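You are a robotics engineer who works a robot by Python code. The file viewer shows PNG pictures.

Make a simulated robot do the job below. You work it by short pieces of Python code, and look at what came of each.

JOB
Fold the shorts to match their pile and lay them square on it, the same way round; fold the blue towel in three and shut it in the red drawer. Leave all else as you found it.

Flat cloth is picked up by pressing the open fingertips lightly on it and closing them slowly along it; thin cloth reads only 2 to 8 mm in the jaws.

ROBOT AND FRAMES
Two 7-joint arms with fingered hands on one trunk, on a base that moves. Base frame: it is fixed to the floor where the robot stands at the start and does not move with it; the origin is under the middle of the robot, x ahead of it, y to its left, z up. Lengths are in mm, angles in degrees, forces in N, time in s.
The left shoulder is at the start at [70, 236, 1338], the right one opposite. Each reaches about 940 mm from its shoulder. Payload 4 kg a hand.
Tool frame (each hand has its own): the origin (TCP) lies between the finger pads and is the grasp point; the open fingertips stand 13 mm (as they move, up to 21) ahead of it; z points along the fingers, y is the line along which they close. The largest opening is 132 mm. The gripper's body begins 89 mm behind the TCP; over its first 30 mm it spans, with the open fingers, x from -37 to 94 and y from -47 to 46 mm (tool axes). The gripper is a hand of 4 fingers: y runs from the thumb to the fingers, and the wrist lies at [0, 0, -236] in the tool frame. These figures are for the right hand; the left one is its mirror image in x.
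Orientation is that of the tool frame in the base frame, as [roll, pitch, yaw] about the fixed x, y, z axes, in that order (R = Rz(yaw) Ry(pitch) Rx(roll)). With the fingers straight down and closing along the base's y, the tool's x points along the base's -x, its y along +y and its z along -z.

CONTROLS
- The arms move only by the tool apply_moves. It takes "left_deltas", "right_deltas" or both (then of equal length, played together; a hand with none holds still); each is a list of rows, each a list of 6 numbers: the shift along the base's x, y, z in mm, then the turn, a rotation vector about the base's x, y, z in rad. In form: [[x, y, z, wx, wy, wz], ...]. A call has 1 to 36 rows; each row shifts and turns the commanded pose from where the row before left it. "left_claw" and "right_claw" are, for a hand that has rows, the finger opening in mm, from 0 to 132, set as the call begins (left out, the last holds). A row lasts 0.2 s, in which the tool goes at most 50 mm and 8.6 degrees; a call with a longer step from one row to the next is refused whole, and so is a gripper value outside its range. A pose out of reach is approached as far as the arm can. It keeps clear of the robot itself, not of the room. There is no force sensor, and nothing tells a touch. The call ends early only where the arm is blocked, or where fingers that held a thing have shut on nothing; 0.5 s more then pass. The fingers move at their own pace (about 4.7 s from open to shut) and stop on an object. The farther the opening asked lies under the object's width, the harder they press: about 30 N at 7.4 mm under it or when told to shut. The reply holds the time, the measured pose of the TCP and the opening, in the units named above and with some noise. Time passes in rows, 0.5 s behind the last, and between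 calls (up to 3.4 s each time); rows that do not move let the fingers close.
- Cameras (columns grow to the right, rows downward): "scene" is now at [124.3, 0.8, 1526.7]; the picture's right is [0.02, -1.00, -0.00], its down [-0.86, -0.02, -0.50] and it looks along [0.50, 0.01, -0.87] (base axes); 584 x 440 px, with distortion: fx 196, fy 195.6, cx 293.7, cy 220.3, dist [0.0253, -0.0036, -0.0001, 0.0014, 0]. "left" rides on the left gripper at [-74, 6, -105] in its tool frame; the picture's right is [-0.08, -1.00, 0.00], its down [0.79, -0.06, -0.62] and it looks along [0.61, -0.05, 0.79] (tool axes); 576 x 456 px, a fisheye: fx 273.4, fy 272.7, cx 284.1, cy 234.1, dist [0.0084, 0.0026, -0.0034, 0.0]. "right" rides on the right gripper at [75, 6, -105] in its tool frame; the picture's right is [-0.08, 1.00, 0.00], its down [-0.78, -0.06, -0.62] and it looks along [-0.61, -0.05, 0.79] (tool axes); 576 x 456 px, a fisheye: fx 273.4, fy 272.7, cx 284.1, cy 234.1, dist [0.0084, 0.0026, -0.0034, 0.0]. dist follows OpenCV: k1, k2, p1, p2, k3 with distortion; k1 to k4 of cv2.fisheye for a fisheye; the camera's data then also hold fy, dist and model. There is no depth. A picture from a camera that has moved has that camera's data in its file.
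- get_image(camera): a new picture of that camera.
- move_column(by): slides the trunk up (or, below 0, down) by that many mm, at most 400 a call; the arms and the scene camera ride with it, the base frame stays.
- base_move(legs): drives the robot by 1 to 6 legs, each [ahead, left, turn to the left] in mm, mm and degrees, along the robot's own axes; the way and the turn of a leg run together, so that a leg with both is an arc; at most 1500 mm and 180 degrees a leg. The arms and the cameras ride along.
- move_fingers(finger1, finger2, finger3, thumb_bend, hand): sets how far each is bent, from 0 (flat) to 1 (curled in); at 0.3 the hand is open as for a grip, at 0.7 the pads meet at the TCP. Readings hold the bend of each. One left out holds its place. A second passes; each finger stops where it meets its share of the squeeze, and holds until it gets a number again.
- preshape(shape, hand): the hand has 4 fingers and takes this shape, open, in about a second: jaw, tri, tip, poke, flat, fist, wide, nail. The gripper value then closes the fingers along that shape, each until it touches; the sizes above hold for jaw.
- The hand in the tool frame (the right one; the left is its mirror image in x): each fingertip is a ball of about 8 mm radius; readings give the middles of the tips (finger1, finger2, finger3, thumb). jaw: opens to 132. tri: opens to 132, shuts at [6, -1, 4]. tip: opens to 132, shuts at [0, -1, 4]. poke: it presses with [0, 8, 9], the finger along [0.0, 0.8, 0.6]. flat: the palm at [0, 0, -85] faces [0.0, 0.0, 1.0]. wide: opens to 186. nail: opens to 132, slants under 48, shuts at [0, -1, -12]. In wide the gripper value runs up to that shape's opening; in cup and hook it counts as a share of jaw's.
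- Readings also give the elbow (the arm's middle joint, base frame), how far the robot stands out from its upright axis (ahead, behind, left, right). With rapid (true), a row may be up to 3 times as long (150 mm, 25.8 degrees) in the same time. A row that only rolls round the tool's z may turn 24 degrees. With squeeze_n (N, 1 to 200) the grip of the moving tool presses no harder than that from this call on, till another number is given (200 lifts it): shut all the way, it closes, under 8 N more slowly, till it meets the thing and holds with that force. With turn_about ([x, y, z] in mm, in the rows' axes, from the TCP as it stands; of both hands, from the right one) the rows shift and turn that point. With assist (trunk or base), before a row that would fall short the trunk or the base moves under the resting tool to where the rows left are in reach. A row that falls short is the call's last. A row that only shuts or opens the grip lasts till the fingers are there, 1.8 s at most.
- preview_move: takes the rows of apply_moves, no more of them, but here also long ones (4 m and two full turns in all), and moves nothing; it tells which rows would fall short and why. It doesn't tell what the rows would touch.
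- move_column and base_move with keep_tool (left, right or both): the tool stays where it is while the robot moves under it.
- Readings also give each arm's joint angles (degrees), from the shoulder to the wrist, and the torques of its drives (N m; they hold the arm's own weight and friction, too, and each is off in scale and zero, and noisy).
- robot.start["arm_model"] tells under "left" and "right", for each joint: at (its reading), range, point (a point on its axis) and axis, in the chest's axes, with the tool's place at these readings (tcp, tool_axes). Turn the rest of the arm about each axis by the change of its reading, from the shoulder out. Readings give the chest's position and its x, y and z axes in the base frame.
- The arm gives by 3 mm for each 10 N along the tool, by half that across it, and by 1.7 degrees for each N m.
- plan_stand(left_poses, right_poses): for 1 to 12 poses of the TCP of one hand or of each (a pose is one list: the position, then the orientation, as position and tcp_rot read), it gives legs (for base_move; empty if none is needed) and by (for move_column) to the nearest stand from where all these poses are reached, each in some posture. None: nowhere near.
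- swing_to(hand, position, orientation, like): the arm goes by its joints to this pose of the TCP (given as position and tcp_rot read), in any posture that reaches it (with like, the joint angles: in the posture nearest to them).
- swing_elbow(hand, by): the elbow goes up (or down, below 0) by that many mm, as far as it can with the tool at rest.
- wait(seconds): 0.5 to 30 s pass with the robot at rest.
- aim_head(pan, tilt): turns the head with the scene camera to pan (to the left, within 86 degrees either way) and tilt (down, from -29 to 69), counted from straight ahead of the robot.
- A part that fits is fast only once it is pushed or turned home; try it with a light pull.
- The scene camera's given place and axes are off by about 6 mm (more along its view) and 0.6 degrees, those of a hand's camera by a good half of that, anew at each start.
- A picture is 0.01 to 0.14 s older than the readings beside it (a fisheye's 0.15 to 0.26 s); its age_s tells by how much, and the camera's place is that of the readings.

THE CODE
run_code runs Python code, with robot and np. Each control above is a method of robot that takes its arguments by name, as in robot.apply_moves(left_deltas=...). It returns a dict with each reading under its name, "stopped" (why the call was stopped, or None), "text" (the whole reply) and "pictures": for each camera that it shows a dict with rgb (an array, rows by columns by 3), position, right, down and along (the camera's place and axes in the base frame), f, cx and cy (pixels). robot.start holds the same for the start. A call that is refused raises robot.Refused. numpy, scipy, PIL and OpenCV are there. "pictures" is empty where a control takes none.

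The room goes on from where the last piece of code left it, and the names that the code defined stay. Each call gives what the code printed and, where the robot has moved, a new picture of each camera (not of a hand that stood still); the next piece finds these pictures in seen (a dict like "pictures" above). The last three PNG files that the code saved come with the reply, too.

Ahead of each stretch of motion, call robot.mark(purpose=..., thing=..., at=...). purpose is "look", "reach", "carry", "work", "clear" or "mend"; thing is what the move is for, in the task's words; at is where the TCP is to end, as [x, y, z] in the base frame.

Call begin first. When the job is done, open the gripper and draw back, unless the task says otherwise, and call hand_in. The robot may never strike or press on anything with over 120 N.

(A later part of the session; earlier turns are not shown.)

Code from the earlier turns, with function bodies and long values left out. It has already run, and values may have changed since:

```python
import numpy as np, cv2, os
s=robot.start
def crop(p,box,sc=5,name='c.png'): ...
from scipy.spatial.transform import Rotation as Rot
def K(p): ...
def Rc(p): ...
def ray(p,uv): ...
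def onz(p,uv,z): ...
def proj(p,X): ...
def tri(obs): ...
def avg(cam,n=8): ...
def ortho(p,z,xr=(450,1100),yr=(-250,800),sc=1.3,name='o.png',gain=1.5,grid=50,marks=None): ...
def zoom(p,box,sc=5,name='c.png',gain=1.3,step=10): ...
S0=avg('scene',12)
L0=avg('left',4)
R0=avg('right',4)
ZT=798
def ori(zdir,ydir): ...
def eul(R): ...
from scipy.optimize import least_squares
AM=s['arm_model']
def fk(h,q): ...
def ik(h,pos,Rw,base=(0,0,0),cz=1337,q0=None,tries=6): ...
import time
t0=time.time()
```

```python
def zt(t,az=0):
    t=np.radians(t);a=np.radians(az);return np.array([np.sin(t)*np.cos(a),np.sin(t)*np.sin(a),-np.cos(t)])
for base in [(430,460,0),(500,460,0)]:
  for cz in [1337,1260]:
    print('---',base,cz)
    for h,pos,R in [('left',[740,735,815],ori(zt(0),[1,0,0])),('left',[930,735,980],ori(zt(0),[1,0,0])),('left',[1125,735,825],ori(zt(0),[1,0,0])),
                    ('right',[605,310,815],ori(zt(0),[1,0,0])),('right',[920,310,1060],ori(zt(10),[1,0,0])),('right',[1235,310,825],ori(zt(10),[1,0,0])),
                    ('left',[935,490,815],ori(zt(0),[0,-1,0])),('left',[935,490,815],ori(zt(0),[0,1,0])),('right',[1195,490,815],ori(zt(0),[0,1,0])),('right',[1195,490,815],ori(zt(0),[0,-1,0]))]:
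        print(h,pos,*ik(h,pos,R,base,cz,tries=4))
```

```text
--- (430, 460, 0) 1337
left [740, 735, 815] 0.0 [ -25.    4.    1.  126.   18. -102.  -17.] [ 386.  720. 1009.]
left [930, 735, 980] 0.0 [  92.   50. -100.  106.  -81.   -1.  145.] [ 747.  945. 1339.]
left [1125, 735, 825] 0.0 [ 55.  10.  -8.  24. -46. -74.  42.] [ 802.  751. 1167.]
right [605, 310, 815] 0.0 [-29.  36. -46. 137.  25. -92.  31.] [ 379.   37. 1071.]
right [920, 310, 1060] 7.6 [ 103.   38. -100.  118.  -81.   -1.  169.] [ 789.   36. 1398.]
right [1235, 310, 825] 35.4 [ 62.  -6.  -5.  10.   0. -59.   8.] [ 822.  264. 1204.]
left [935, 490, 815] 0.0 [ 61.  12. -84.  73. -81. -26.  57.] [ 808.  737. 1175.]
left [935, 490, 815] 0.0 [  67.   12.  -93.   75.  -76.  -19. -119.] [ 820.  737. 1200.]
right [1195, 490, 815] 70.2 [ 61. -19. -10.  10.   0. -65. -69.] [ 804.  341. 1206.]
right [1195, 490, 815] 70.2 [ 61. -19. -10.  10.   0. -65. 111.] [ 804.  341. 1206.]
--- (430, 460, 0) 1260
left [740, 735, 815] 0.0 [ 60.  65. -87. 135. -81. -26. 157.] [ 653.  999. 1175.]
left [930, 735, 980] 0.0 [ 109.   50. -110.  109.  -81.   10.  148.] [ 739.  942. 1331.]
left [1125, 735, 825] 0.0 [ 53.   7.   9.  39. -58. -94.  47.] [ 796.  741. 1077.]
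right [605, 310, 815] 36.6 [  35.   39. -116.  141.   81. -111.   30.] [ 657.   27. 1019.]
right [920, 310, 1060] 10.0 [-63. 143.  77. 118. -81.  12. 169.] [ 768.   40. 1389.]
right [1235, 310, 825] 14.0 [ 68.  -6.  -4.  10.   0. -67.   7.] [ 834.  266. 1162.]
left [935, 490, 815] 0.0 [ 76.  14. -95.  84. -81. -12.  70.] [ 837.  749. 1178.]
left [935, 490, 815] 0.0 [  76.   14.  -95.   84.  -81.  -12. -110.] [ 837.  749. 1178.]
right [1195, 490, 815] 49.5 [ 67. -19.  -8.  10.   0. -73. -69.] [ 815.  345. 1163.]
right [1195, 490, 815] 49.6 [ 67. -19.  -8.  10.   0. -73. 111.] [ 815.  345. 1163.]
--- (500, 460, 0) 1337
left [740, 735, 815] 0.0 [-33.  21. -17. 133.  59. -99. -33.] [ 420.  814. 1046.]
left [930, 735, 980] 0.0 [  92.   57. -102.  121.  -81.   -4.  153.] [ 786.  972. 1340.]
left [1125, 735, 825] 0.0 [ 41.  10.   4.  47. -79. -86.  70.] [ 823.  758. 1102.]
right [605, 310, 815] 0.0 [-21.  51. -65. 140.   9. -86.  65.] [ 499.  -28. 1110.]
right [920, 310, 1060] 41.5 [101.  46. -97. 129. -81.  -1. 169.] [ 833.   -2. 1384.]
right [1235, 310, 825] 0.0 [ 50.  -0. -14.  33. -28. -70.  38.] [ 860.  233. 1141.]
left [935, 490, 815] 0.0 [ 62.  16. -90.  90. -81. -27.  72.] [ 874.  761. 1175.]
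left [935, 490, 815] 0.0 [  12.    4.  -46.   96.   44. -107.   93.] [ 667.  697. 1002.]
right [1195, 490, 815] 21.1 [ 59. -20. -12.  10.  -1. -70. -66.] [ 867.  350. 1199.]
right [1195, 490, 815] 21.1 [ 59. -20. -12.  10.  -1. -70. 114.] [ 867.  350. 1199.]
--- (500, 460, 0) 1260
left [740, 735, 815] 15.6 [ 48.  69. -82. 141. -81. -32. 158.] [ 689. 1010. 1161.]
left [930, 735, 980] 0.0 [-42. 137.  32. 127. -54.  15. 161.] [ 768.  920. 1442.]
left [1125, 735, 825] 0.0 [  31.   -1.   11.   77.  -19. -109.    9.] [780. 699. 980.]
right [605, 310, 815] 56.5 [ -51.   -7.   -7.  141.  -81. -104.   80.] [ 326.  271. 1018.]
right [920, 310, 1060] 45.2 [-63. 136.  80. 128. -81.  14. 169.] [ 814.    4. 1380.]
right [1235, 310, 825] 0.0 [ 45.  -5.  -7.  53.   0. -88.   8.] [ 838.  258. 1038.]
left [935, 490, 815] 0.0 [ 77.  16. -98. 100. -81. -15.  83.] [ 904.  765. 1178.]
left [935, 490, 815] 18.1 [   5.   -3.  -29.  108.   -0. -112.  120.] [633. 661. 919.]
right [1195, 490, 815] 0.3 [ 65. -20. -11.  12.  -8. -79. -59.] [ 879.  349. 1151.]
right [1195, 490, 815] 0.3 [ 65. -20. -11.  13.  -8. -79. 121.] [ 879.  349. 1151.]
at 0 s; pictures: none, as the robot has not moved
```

```python
def ony(p,uv,y):
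    d=ray(p,uv); o=np.array(p['position'],float); return o+d*((y-o[1])/d[:,1])[:,None]
print('left shelf',ony(S0,[(151,95),(105,163),(162,113)],845))
print('right bench',ony(S0,[(351,99),(378,247),(345,113)],-285), tri([(R0,(249,87)),(S0,(336,291))]))
print('back edge',onz(S0,[(164,113.6),(250,114.3),(339,115.3)],ZT))
def chain(h,seq,q0):
    q=np.array(q0,float)
    for pos,R,base,cz in seq:
        e,q,el=ik(h,pos,R,base,cz,q0=q,tries=1); print(h,pos,e,q,el)
X=[1,0,0];A=(300,460,0);B=(500,460,0)
for cz in [1337]:
  chain('left',[([740,735,930],ori(zt(15),X),A,cz),([740,735,815],ori(zt(0),X),A,cz),([830,735,950],ori(zt(25),X),A,cz),([1030,735,950],ori(zt(25),X),B,cz),([1125,735,825],ori(zt(0),X),B,cz)],s['left_joint angles'])
  seq=[([605,310,930],ori(zt(15),X),A,cz),([605,310,815],ori(zt(0),X),A,cz),([690,310,950],ori(zt(25),X),A,cz),([825,310,1040],ori(zt(40),X),A,cz),([1025,310,1040],ori(zt(40),X),B,cz),([1150,310,950],ori(zt(25),X),B,cz),([1235,310,825],ori(zt(10),X),B,cz)]
  chain('right',seq,[-10,20,-30,120,20,-100,0])
  chain('right',seq,s['right_joint angles'])
```

```text
left shelf [[1295.   845.   901. ]
 [ 760.8  845.   896. ]
 [1296.1  845.   796.2]]
right bench [[1251.6 -285.   920.6]
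 [ 394.1 -285.   887.4]
 [1312.5 -285.   805.7]] (array([ 398.5, -298.5,   44.8]), [array([0.9, 0.6]), array([0.4, 0.3])])
back edge [[1287.7  828.8  798. ]
 [1300.2  300.7  798. ]
 [1301.2 -249.   798. ]]
left [740, 735, 930] 0.0 [  -6.   -4.    9.  130.   -1. -108.   -8.] [366. 678. 989.]
left [740, 735, 815] 0.0 [  -3.   -1.    7.  108.   -1. -105.   -5.] [388. 696. 989.]
left [830, 735, 950] 0.0 [  2.  -4.   8. 122.  -1. -99.  -8.] [419. 679. 992.]
left [1030, 735, 950] 0.0 [  2.  -4.   8. 122.  -1. -99.  -8.] [619. 678. 992.]
left [1125, 735, 825] 0.0 [ 28.   2.   3.  68.   0. -97.  -4.] [ 766.  710. 1048.]
right [605, 310, 930] 23.6 [  47.   41. -111.  141.   81. -110.   26.] [ 572.   18. 1141.]
right [605, 310, 815] 0.0 [   9.   33.  -68.  121.   81. -111.  -10.] [ 433.   59. 1037.]
right [690, 310, 950] 0.0 [  41.   46.  -96.  141.   72. -103.   23.] [ 545.   -1. 1136.]
right [825, 310, 1040] 0.0 [  47.   40.  -81.  132.   79. -103.    5.] [ 585.   25. 1147.]
right [1025, 310, 1040] 0.0 [  47.   40.  -81.  132.   79. -103.    5.] [ 785.   25. 1147.]
right [1150, 310, 950] 0.0 [ 27.   3. -28.  92.  59. -95. -31.] [ 757.  221. 1042.]
right [1235, 310, 825] 0.0 [ 48. -10.  -0.  34.  25. -72. -17.] [ 849.  287. 1134.]
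right [605, 310, 930] 54.3 [ 56.  52. -86. 141. -81. -44. 169.] [ 570.  -31. 1208.]
right [605, 310, 815] 1.7 [ 53.  40. -93. 121. -81. -37. 169.] [ 602.   27. 1166.]
right [690, 310, 950] 38.5 [ 63.  50. -87. 138. -81. -49. 169.] [ 592.  -22. 1228.]
right [825, 310, 1040] 19.5 [ 81.  45. -89. 130. -81. -47. 169.] [ 637.    2. 1299.]
right [1025, 310, 1040] 19.5 [ 81.  45. -89. 130. -81. -47. 169.] [ 837.    2. 1299.]
right [1150, 310, 950] 0.0 [ 79.  32. -91.  90. -68. -30. 142.] [ 877.   66. 1278.]
right [1235, 310, 825] 0.0 [  77.   -4. -144.   23.  -42.   32.  143.] [ 903.  269. 1238.]
at 0 s; pictures: none, as the robot has not moved
```

```python
from scipy.interpolate import PchipInterpolator
from scipy.spatial.transform import Slerp
ST={}
CMD={}
def upd(r,sync=()):
    for k,v in r.items():
        if k not in('pictures','text'): ST[k]=v
    for h in sync: CMD[h]=meas(h)
    return r
def meas(h): return np.array(ST[h+'_position'],float),Rot.from_euler('xyz',ST[h+'_tcp_rot'],degrees=True)
upd(s,('left','right'))
def show(r=None,hs=('left','right')):
    print('t',ST['clock'],'stopped',ST.get('stopped'),'base',ST['robot x, y, heading'],'chest',ST['chest position'][2])
    for h in hs:
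        p,R=meas(h);print(h,p,'cmd',CMD[h][0],'z',R.as_matrix()[:,2].round(2).tolist(),'y',R.as_matrix()[:,1].round(2).tolist(),'open',ST[h+'_opening'],'q',np.round(ST[h+'_joint angles']).tolist(),'tips',np.round(ST[h+'_fingertips']).tolist())
def curves(way):
    # way: hand -> list of (pos,R) ; same count for both hands
    n=len(next(iter(way.values())))
    P={h:np.array([CMD[h][0]]+[w[0] for w in way[h]],float) for h in way}
    Rs={}
    for h in way:
        l=[CMD[h][1]]
        for w in way[h]: l.append(w[1] if w[1] is not None else l[-1])
        Rs[h]=Rot.concatenate(l)
    d=np.zeros(n)
    for h in way:
        for i in range(n):
            d[i]=max(d[i],np.linalg.norm(P[h][i+1]-P[h][i]),np.degrees((Rs[h][i+1]*Rs[h][i].inv()).magnitude())*5.8,1e-3)
    u=np.r_[0,np.cumsum(d)]
    return u,{h:(PchipInterpolator(u,P[h]) if n>1 else (lambda t,a=P[h],L=u[-1]:a[0]+np.outer(np.array(t)/L,a[1]-a[0])),Slerp(u,Rs[h])) for h in way}
def mkrows(way,v=35,n=None,ease=(True,True)):
    u,C=curves(way);L=u[-1]
    N=n or max(1,int(np.ceil(L/v))+(1 if L>v*.6 else 0))
    while True:
        w=np.ones(N)
        if N>=3:
            if ease[0]: w[0]=.5
            if ease[1]: w[-1]=.5
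        t=np.clip(np.r_[0,np.cumsum(w)]/w.sum()*L,0,L); rows={};ok=True
        for h in way:
            p=C[h][0](t);R=C[h][1](t)
            rw=np.c_[np.diff(p,axis=0),(R[1:]*R[:-1].inv()).as_rotvec()]
            if np.linalg.norm(rw[:,:3],axis=1).max()>49 or np.linalg.norm(rw[:,3:],axis=1).max()>.148: ok=False
            rows[h]=rw
        if ok: return rows
        N+=1
def play(rows,lc=None,rc=None,**kw):
    N=len(next(iter(rows.values())))
    for i in range(0,N,36):
        a={h+'_deltas':np.array(rows[h])[i:i+36].tolist() for h in rows}
        if lc is not None: a['left_claw']=lc
        if rc is not None: a['right_claw']=rc
        r=upd(robot.apply_moves(**a,**kw))
        for h in rows:
            p,R=CMD[h]
            for w in np.array(rows[h])[i:i+36]: p=p+w[:3];R=Rot.from_rotvec(w[3:])*R
            CMD[h]=(p,R)
        if r['stopped']:
            print('STOPPED',r['stopped']);
            for h in rows: CMD[h]=meas(h)
            break
    return r
def W(left=None,right=None): return {h:w for h,w in(('left',left),('right',right)) if w}
def go(left=None,right=None,v=35,n=None,lc=None,rc=None,ease=(True,True),**kw):
    return play(mkrows(W(left,right),v,n,ease),lc,rc,**kw)
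def pv(left=None,right=None,v=35):
    rows=mkrows(W(left,right),v)
    r=robot.preview_move(**{h+'_deltas':rows[h].tolist() for h in rows}); print(len(next(iter(rows.values()))),'rows:',r['text'])
def drive(legs,**kw):
    r=upd(robot.base_move(legs=legs,**kw),('left','right')); return r
pv(left=[([490,275,920],ori(zt(10),X))],right=[([365,-165,870],None),([360,-150,920],ori(zt(10),X))])
```

```text
Traceback (most recent call last):
  File "code9", line 72, in <module>
    pv(left=[([490,275,920],ori(zt(10),X))],right=[([365,-165,870],None),([360,-150,920],ori(zt(10),X))])
    ~~^^^^^^^^^^^^^^^^^^^^^^^^^^^^^^^^^^^^^^^^^^^^^^^^^^^^^^^^^^^^^^^^^^^^^^^^^^^^^^^^^^^^^^^^^^^^^^^^^^^
  File "code9", line 68, in pv
    rows=mkrows(W(left,right),v)
  File "code9", line 33, in mkrows
    u,C=curves(way);L=u[-1]
        ~~~~~~^^^^^
  File "code9", line 31, in curves
    return u,{h:(PchipInterpolator(u,P[h]) if n>1 else (lambda t,a=P[h],L=u[-1]:a[0]+np.outer(np.array(t)/L,a[1]-a[0])),Slerp(u,Rs[h])) for h in way}
                                                                                                                        ~~~~~^^^^^^^^^
ValueError: Expected number of rotations to be equal to number of timestamps given, got 3 rotations and 2 timestamps.
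at 0 s; pictures: none, as the robot has not moved
```

```python
pv(left=[([492,200,895],ori(zt(3),[.5,.87,0])),([490,275,920],ori(zt(10),X))],right=[([365,-165,870],None),([360,-150,920],ori(zt(10),X))])
pv(left=[([490,275,920],ori(zt(10),X))],right=[([365,-150,900],None)])
```

```text
21 rows: right hand would fall short: row 20 (row 20: joint 5, 7 at its end (1 is at the shoulder); short by 2.0 mm and 5.0 degrees; another posture of the arm reaches the last pose; with assist the robot looks for a place from which the rows are in reach)
left fingertips at the last pose, as now bent (base frame): [[563.0, 252.0, 929.0], [563.0, 275.0, 929.0], [563.0, 298.0, 929.0], [415.0, 275.0, 904.0]]
right fingertips at the last pose, as now bent (base frame): [[433.0, -127.0, 929.0], [433.0, -150.0, 929.0], [433.0, -173.0, 929.0], [286.0, -150.0, 904.0]]
17 rows: every row is in reach
left fingertips at the last pose, as now bent (base frame): [[562.0, 253.0, 929.0], [562.0, 276.0, 929.0], [562.0, 299.0, 929.0], [414.0, 276.0, 904.0]]
right fingertips at the last pose, as now bent (base frame): [[342.0, -76.0, 895.0], [365.0, -76.0, 895.0], [388.0, -77.0, 895.0], [364.0, -225.0, 897.0]]
at 0 s; pictures: scene
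```

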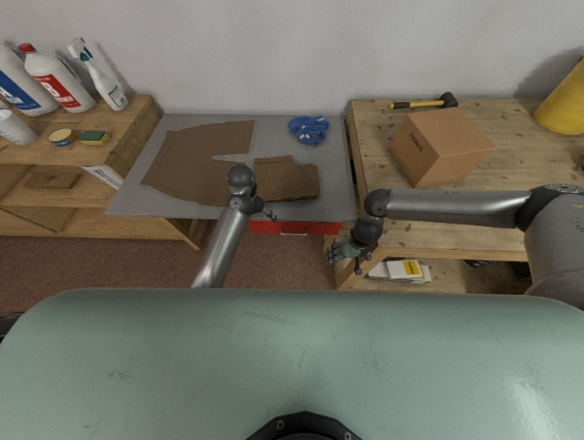

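```python
robot.mark(purpose='reach',thing='shorts',at=[740,735,905])
r=go(left=[([480,275,905],ori(zt(10),X))],right=[([340,-185,900],None)],lc=56,rc=56,v=40)
show()
S1=avg('scene',12)
ortho(S1,ZT+45,(550,950),(-200,300),2.5,'a.png',2.0)
zoom(S1,(235,140,335,215),12,'b.png',2.2)
```

```text
t 4.2 stopped None base [-2.4, -0.8, -0.1] chest 1337.5
left [479.5 276.6 905.2] cmd [480. 275. 905.] z [0.17, -0.0, -0.98] y [0.98, -0.01, 0.17] open 55.7 q [2.0, -5.0, 12.0, 118.0, -11.0, -109.0, -3.0] tips [[-23.0, 36.0, 5.0], [-0.0, 36.0, 4.0], [24.0, 36.0, 5.0], [0.0, -38.0, 3.0]]
right [ 339.2 -184.8  901.5] cmd [ 340. -185.  900.] z [0.0, -0.0, -1.0] y [0.01, 1.0, -0.0] open 55.9 q [86.0, 43.0, -113.0, 132.0, -72.0, -20.0, 86.0] tips [[22.0, 36.0, 5.0], [-0.0, 36.0, 6.0], [-24.0, 36.0, 4.0], [-0.0, -38.0, 4.0]]
at 4 s; pictures: scene, right, left, a.png, b.png
```

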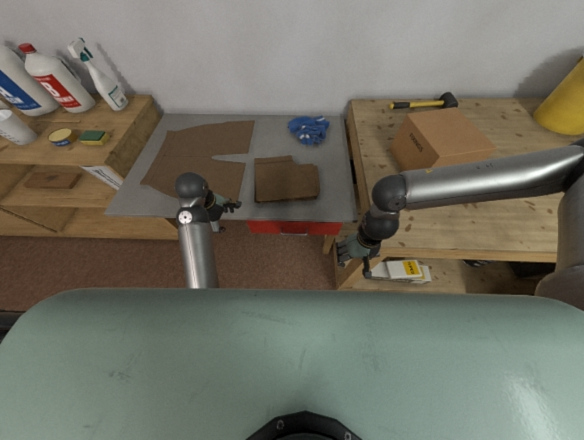

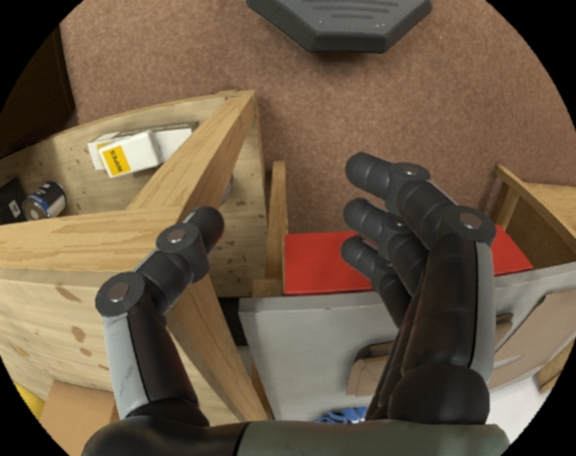

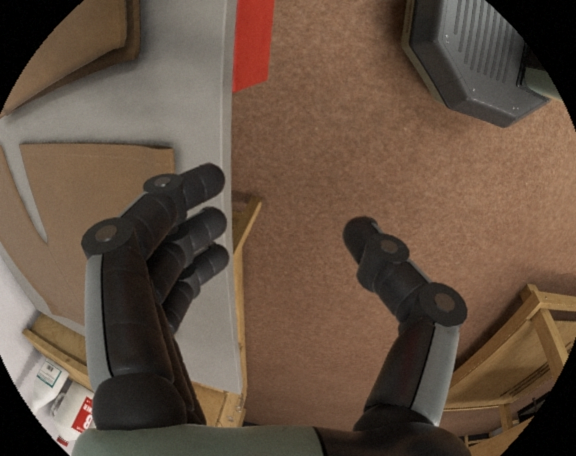

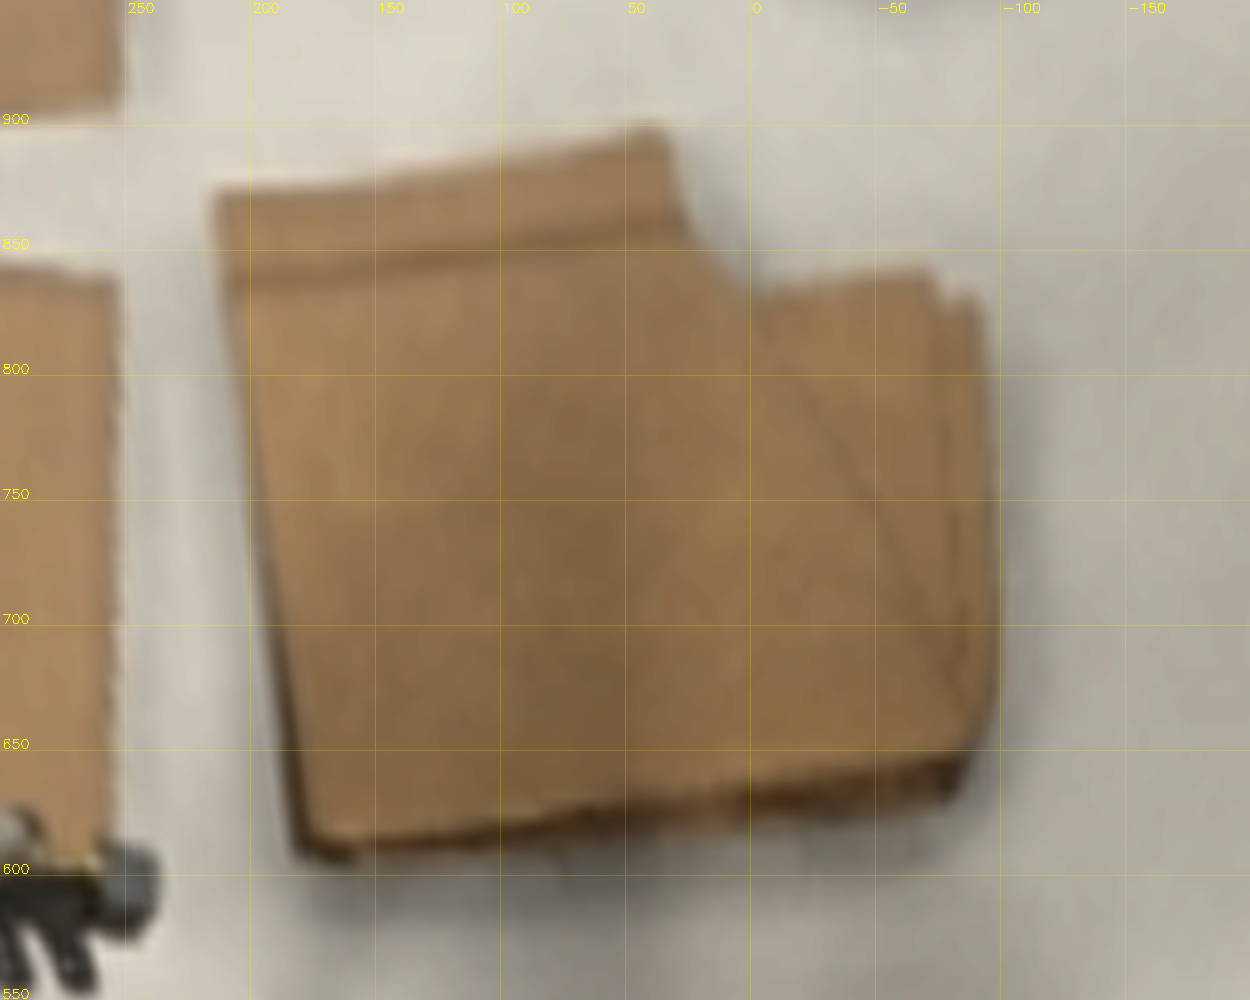

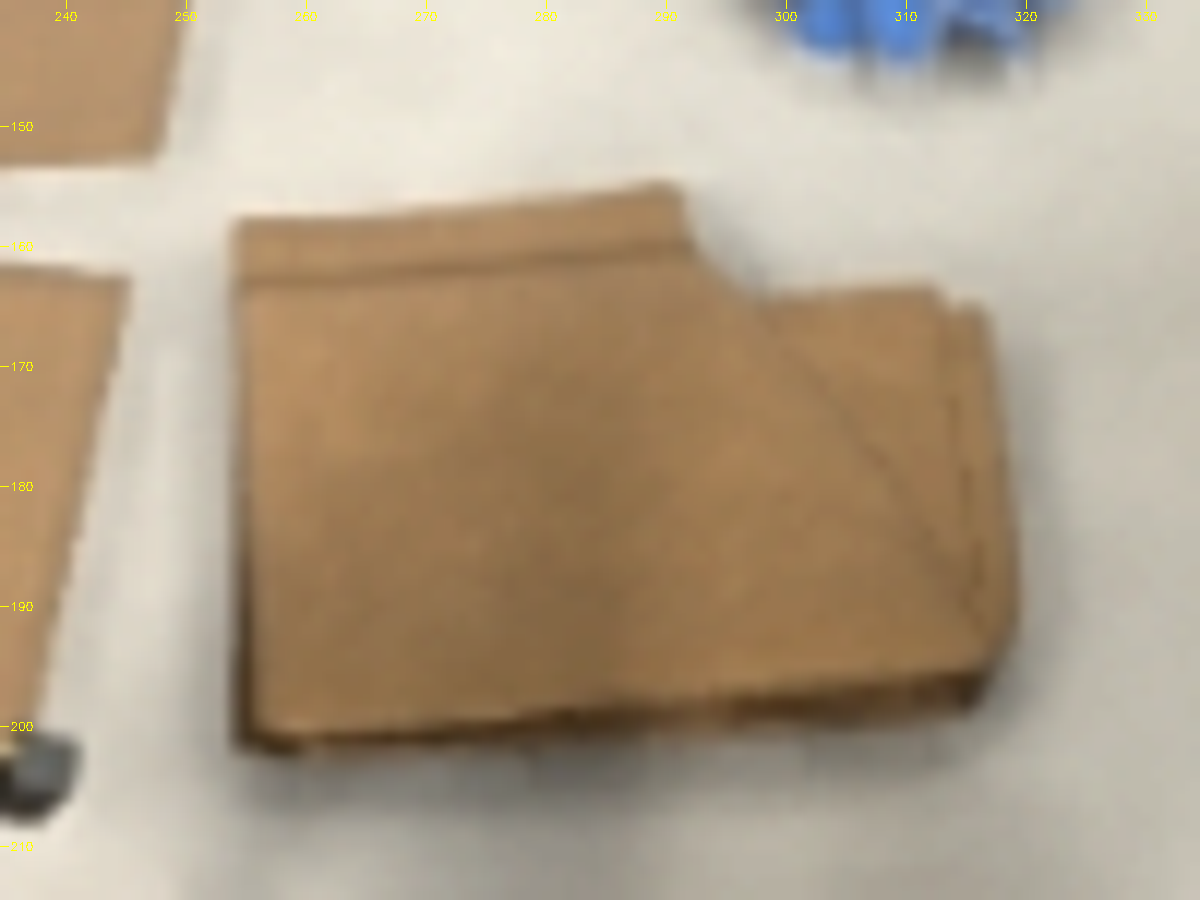

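```python
L1=avg('left',4);R1=avg('right',4)
zoom(L1,(0,0,290,270),4,'a.png',1.5,20)
zoom(R1,(230,215,576,440),4,'b.png',1.3,20)
```

```text
at 4 s; pictures: a.png, b.png
```

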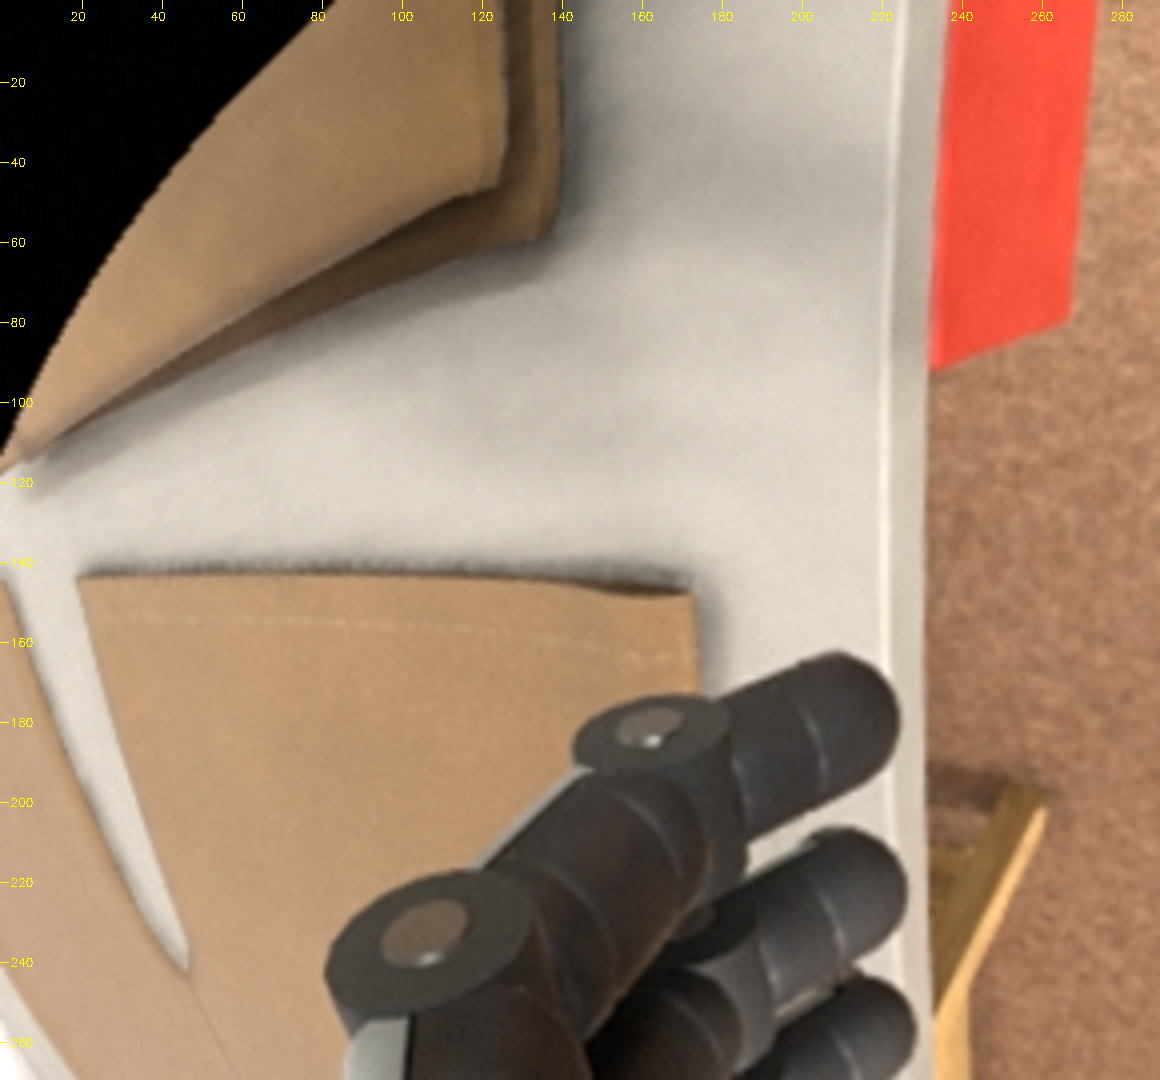

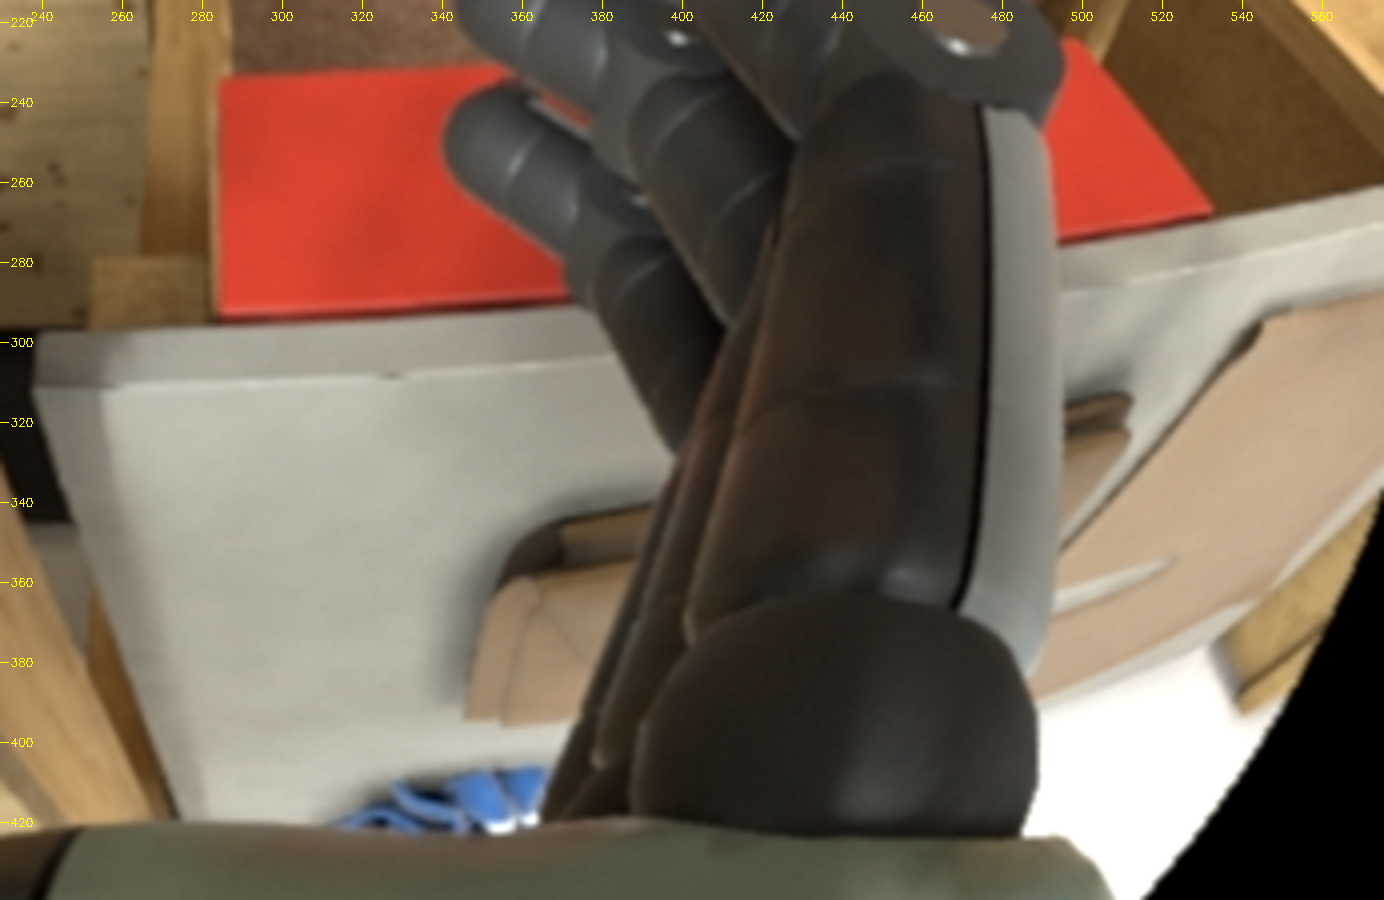

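```python
F={'hem out':[(L0,(113.5,29)),(L1,(172.5,148)),(R1,(545,295))],
'hem in':[(L1,(19,143.5)),(S1,(245.3,162.6))],
'crotch':[(L1,(46.5,242.5)),(S0,(211,157)),(R1,(523,354.5))],
'pile topNL':[(L1,(123.5,46.5)),(R1,(511.5,323)),(S1,(255.5,200.2))],
'pile botNL':[(L1,(135,59)),(R1,(511.5,314)),(R0,(541.5,343))],
'tableFR':[(R0,(227,359.5)),(R1,(237.5,311)),(S0,(357,219.5))],
'drBL':[(R0,(529,239.5)),(S0,(250.5,232.5)),(L1,(267,79.5)),(R1,(499,224.5))],
'drTL':[(R0,(566,289.5)),(S0,(247.5,220.5)),(L1,(233,92)),(R1,(532,266.5))],
'drBR':[(R0,(286,256)),(S0,(337.5,234.5)),(R1,(284.5,234))],
'pile hemR':[(R1,(346,394.5)),(S1,(316.7,165))],
'pile hemR2':[(R1,(355,396)),(S1,(312.5,163.4))],
'pile NR':[(R1,(361,359)),(S1,(316,195.6))],
'table BL':[(R1,(534,374)),(S0,(163,113.6))]}
for k,v in F.items(): print(k,*tri(v))
for z in (795,798,801):
    print(z,onz(L1,[(225,0),(220.5,100),(220.5,160)],z)[:,:2].tolist(),onz(R1,[(260,311),(380,305),(520,283)],z)[:,:2].round().tolist())
print('tips L1',proj(L1,meas('left')[0]+meas('left')[1].apply(ST['left_fingertips'])))
print('tips R1',proj(R1,meas('right')[0]+meas('right')[1].apply(ST['right_fingertips'])))
zoom(L1,(170,140,410,300),4,'a.png',1.8,20);zoom(R1,(170,130,410,290),4,'b.png',1.8,20)
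```

```text
hem out [595.3 280.5 810.5] [array([ 0.7, -6.9]), array([-1.8, -4.8]), array([ 3.3, -2.6])]
hem in [886.3 275.9 799.4] [array([ 0.1, -4. ]), array([-1.2, -0.3])]
crotch [913.5 456.7 807.2] [array([-2.2, -5.4]), array([-1.3, -0.4]), array([ 1.5, -0.9])]
pile topNL [629.1 186.  826.2] [array([-4.6, -5.3]), array([ 0.1, -2.5]), array([-1. , -0.1])]
pile botNL [633.6 201.  808.7] [array([-5.9, -1.7]), array([ 0.4, -1.3]), array([ 0.9, -1.8])]
tableFR [ 559.3 -264.5  792.6] [array([ 1.5, -1.2]), array([0.8, 1. ]), array([0.6, 0.1])]
drBL [555.  233.5 648.4] [array([ 0.7, -1. ]), array([-1.2,  0.4]), array([-4.6, -5.8]), array([ 0.3, -1. ])]
drTL [554.9 229.2 771.2] [array([ 0.8, -0.6]), array([-2.7,  0.1]), array([ -4.2, -12.8]), array([-0.5, -1. ])]
drBR [ 560.7 -204.5  633.3] [array([-1.3,  0.2]), array([-0.9,  0.6]), array([-1.1,  1.8])]
pile hemR [855.3 -95.8 819.7] [array([ 0.2, -0.1]), array([ 0.1, -0. ])]
pile hemR2 [862.6 -75.3 823.2] [array([ 0.4, -0.2]), array([ 0.2, -0.1])]
pile NR [666.1 -88.8 820.9] [array([ 1.8, -1.2]), array([ 0.6, -0.4])]
table BL [1280.8  825.1  805.7] [array([ 0.6, -0.8]), array([ 0.5, -0.5])]
795 [[551.4456448138981, 160.34338168755397], [553.2015636529663, 244.45809093513873], [554.4789135229314, 299.6630164093888]] [[555.0, -234.0], [561.0, -75.0], [565.0, 185.0]]
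798 [[550.2472412101675, 160.9360752889376], [551.9786474549259, 243.87654476107912], [553.2381655444818, 298.3108105032549]] [[551.0, -233.0], [557.0, -76.0], [561.0, 180.0]]
801 [[549.048837606437, 161.5287688903212], [550.7557312568854, 243.29499858701945], [551.9974175660324, 296.95860459712105]] [[547.0, -233.0], [553.0, -78.0], [557.0, 175.0]]
tips L1 [[205.9 166.7]
 [209.  209.4]
 [213.1 245.7]
 [358.2 221.6]]
tips R1 [[360.4 168.7]
 [356.4 210.7]
 [352.9 248.4]
 [206.1 222.3]]
at 4 s; pictures: a.png, b.png
```

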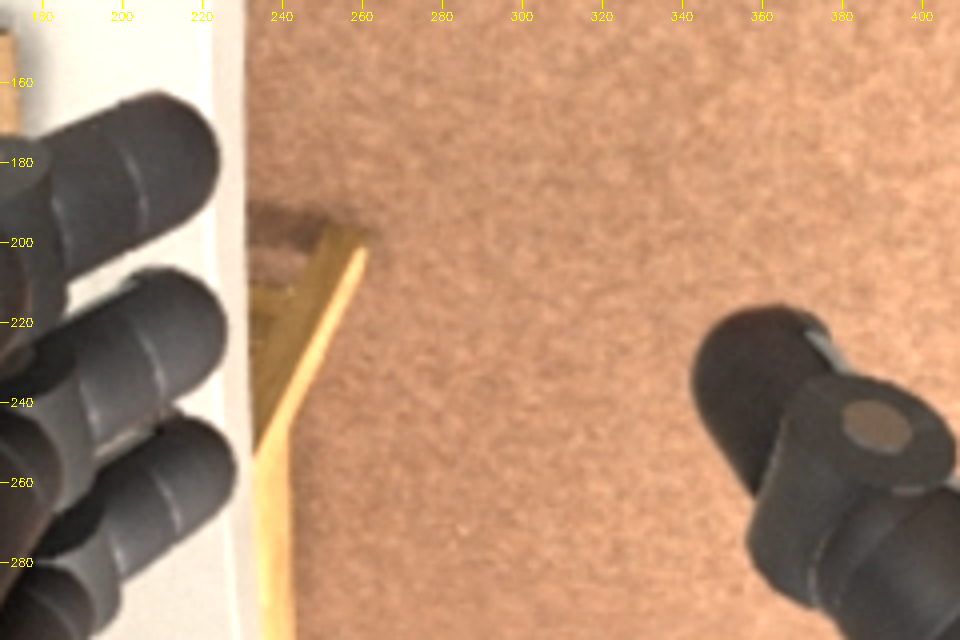

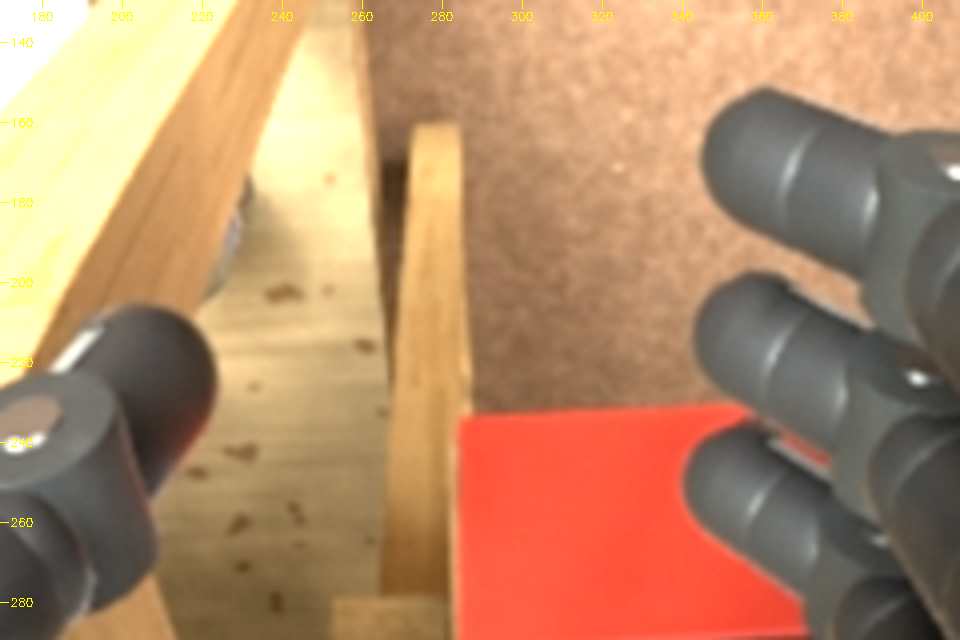

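```python
for p,c in [(S0,'scene'),(S1,'scene'),(L0,'left'),(L1,'left'),(R0,'right'),(R1,'right')]: p['cam']=c
def corr(p,c):
    q=dict(p);R=Rc(p);U,_,V=np.linalg.svd(R);R=U@V
    R2=Rot.from_rotvec(np.radians(c[:3])).as_matrix()@R
    q['right'],q['down'],q['along']=R2; q['position']=np.array(p['position'])+R.T@c[3:6]; return q
TIPS=[(L1,meas('left')[0]+meas('left')[1].apply(ST['left_fingertips']),[(207,179.5),(210,222),(213.5,257.5),(360,234)]),
      (R1,meas('right')[0]+meas('right')[1].apply(ST['right_fingertips']),[(362.5,168.5),(359,213),(354.5,250),(206,223.5)])]
F['hL']=[(L0,(375,123)),(S0,(280.7,233.3))];F['hR']=[(L0,(467,146)),(S0,(306.3,234))]
F['leg foot']=[(L1,(261,201)),(S0,(200,250))]
EDGE=[(L0,[(40,104),(210,83),(370,100),(560,163)]),(L1,[(225,0),(220.5,100),(220.5,160)]),(R1,[(237.5,311),(380,305),(520,283)]),(R0,[(227,359.5),(340,357),(560,308)]),(S0,[(106,213.3),(200,216.3),(357,219.5)])]
def ba(F,TIPS,EDGE,verbose=True):
    names=list(F);cams=['scene','left','right']
    x0=np.r_[np.zeros(18),798,552,0,np.concatenate([tri(F[k])[0] for k in names])]
    def res(x):
        C={c:x[6*i:6*i+6] for i,c in enumerate(cams)};o=[];cache={}
        def cp(p):
            if id(p) not in cache: cache[id(p)]=corr(p,C[p['cam']])
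            return cache[id(p)]
        for i,k in enumerate(names):
            for p,uv in F[k]: o+=list((proj(cp(p),x[21+3*i:24+3*i])[0]-uv)/(0.6 if p['cam']=='scene' else 1.5))
            if k.startswith('table'): o.append((x[23+3*i]-x[18])/1.)
        for p,Xs,uv in TIPS: o+=list((proj(cp(p),Xs)-uv).ravel()/1.2)
        for p,uv in EDGE:
            P=onz(cp(p),uv,x[18]);o+=list((P[:,0]-x[19]-x[20]*P[:,1]/1000)/2.)
        for c in cams: o+=list(C[c][:3]/1.0)+list(C[c][3:]/(6 if c=='scene' else 3))
        return np.array(o)
    r=least_squares(res,x0,loss='soft_l1');x=r.x
    C={c:x[6*i:6*i+6] for i,c in enumerate(cams)}
    if verbose:
        print({c:C[c].round(2).tolist() for c in C},'table z,edge,slope',x[18:21],'cost',r.cost)
        for i,k in enumerate(names): print(k,x[21+3*i:24+3*i],[(proj(corr(p,C[p['cam']]),x[21+3*i:24+3*i])[0]-uv).round(1).tolist() for p,uv in F[k]])
    return C
CAL=ba(F,TIPS,EDGE)
```

```text
{'scene': [0.45, 0.47, -0.34, 2.72, 0.22, -10.02], 'left': [-0.73, -0.22, -0.01, -1.21, -4.53, 0.68], 'right': [-0.5, -0.55, 0.5, -1.75, 0.54, 1.58]} table z,edge,slope [798.1 548.8  11.6] cost 16.37501182548327
hem out [595.  280.3 808.2] [[1.7, 0.2], [-0.6, 1.9], [0.8, -0.1]]
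hem in [875.3 273.6 802.8] [[0.0, 0.1], [0.0, 0.0]]
crotch [911.6 460.6 802.4] [[-0.1, 0.0], [-0.1, 0.2], [-0.4, 0.4]]
pile topNL [622.3 186.1 827.4] [[-0.2, -0.1], [0.4, -0.9], [0.1, -0.2]]
pile botNL [625.7 197.7 809.4] [[-0.2, -0.1], [-0.6, 0.0], [0.7, -0.4]]
tableFR [ 545.9 -259.1  798. ] [[0.6, 0.1], [0.1, 0.3], [0.5, 0.2]]
drBL [549.  233.5 648.2] [[0.4, -0.1], [0.3, 0.0], [-0.1, 0.4], [-0.3, 0.1]]
drTL [552.  234.  768.2] [[0.5, -0.3], [-2.1, -0.3], [0.0, -0.8], [-0.8, -0.1]]
drBR [ 545.4 -199.5  645.3] [[-0.1, -0.2], [-0.4, 0.3], [-0.5, 1.0]]
pile hemR [848.7 -91.8 816.4] [[-0.4, 0.2], [-0.2, 0.1]]
pile hemR2 [856.5 -71.2 819.6] [[-0.2, 0.1], [-0.1, 0.0]]
pile NR [657.9 -87.1 820.5] [[1.4, -0.9], [1.0, -0.4]]
table BL [1287.6  846.6  798.1] [[-0.6, 0.4], [-0.1, 0.1]]
hL [516.3  75.7 713.2] [[-0.2, 0.1], [0.1, -0.1]]
hR [513.9 -43.  715.1] [[-0.2, 0.1], [0.1, -0.1]]
leg foot [696.7 809.1  -2.7] [[0.3, -0.5], [-0.1, -0.1]]
at 4 s; pictures: none, as the robot has not moved
```

```python
def shot(cam,n=6):
    p=avg(cam,n);p['cam']=cam;q=corr(p,CAL[cam]);q['raw']=p;return q
S0c=corr(S0,CAL['scene']);S1c=corr(S1,CAL['scene'])
print('shorts',onz(S0c,[(139.5,183.3),(148,183.8),(166.8,130),(176,130.7),(254.3,119.8),(247.4,152.3),(163.5,155),(157,155)],804))
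print('pile',onz(S1c,[(254,157.6),(290.8,154.8),(296.7,164.2)],[816,816,816][0]))
robot.mark(purpose='reach',thing='shorts',at=[735,735,905])
r=drive([[255,460,0]]);show()
S2=shot('scene',10)
ortho(S2,804,(500,1330),(-300,900),1.2,'a.png',1.7)
```

```text
shorts [[ 726.9  760.   804. ]
 [ 724.6  718.5  804. ]
 [1124.6  764.   804. ]
 [1119.7  709.2  804. ]
 [1229.2  269.2  804. ]
 [ 949.7  272.5  804. ]
 [ 920.8  712.6  804. ]
 [ 920.   746.6  804. ]]
pile [[898.  228.9 816. ]
 [920.8  39.4 816. ]
 [854.1   7.6 816. ]]
t 7.7 stopped None base [259.0, 463.0, 0.2] chest 1337.9
left [736.5 745.  905.2] cmd [736.5 745.  905.2] z [0.17, 0.0, -0.98] y [0.98, 0.0, 0.17] open 55.7 q [2.0, -5.0, 12.0, 118.0, -11.0, -109.0, -3.0] tips [[-23.0, 36.0, 5.0], [-0.0, 36.0, 4.0], [24.0, 36.0, 5.0], [0.0, -38.0, 3.0]]
right [599.8 283.  901.4] cmd [599.8 283.  901.4] z [0.0, -0.0, -1.0] y [0.0, 1.0, -0.0] open 55.9 q [86.0, 43.0, -113.0, 132.0, -72.0, -20.0, 86.0] tips [[22.0, 36.0, 5.0], [-0.0, 36.0, 6.0], [-24.0, 36.0, 4.0], [-0.0, -38.0, 4.0]]
at 8 s; pictures: scene, right, left, a.png
```

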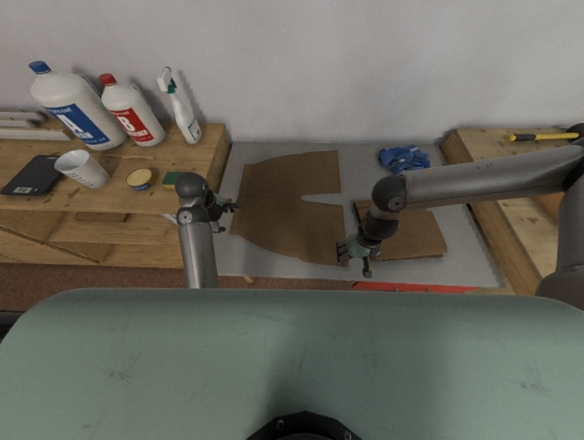

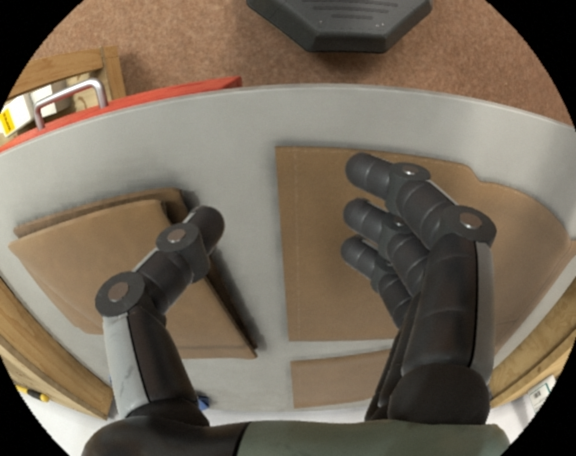

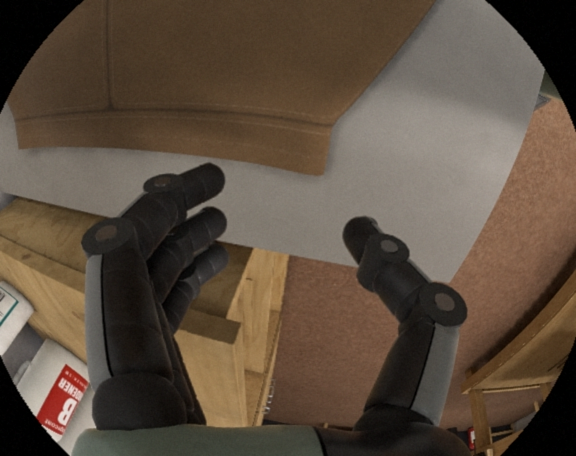

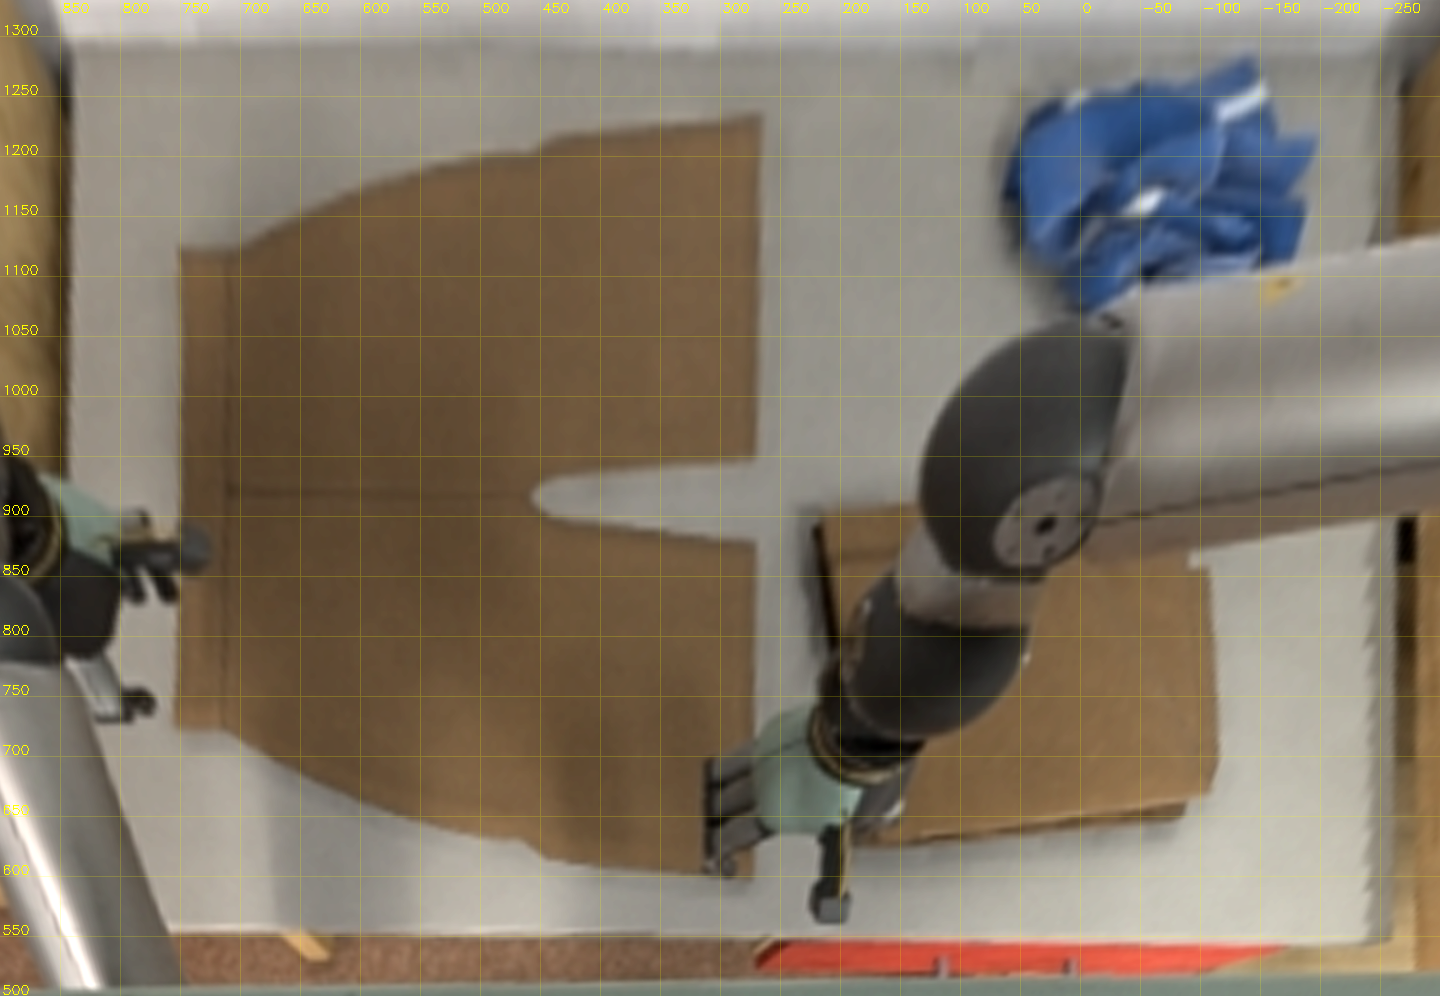

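```python
L2=shot('left',4);R2=shot('right',4)
ortho(L2,804,(620,1200),(550,860),2.2,'a.png',2.0)
ortho(R2,804,(520,1300),(-150,620),1.5,'b.png',1.5)
zoom(R2,(0,160,300,380),4,'c.png',1.6,20)
print(onz(L2,[(323,174),(18,148)],804),onz(R2,[(277,147),(289,340),(291,361),(293,408)],804))
```

```text
[[ 721.2  756.9  804. ]
 [1137.2  751.   804. ]] [[ 597.5  277.9  804. ]
 [ 872.2  272.3  804. ]
 [ 942.8  271.9  804. ]
 [1229.6  264.1  804. ]]
at 8 s; pictures: a.png, b.png, c.png
```

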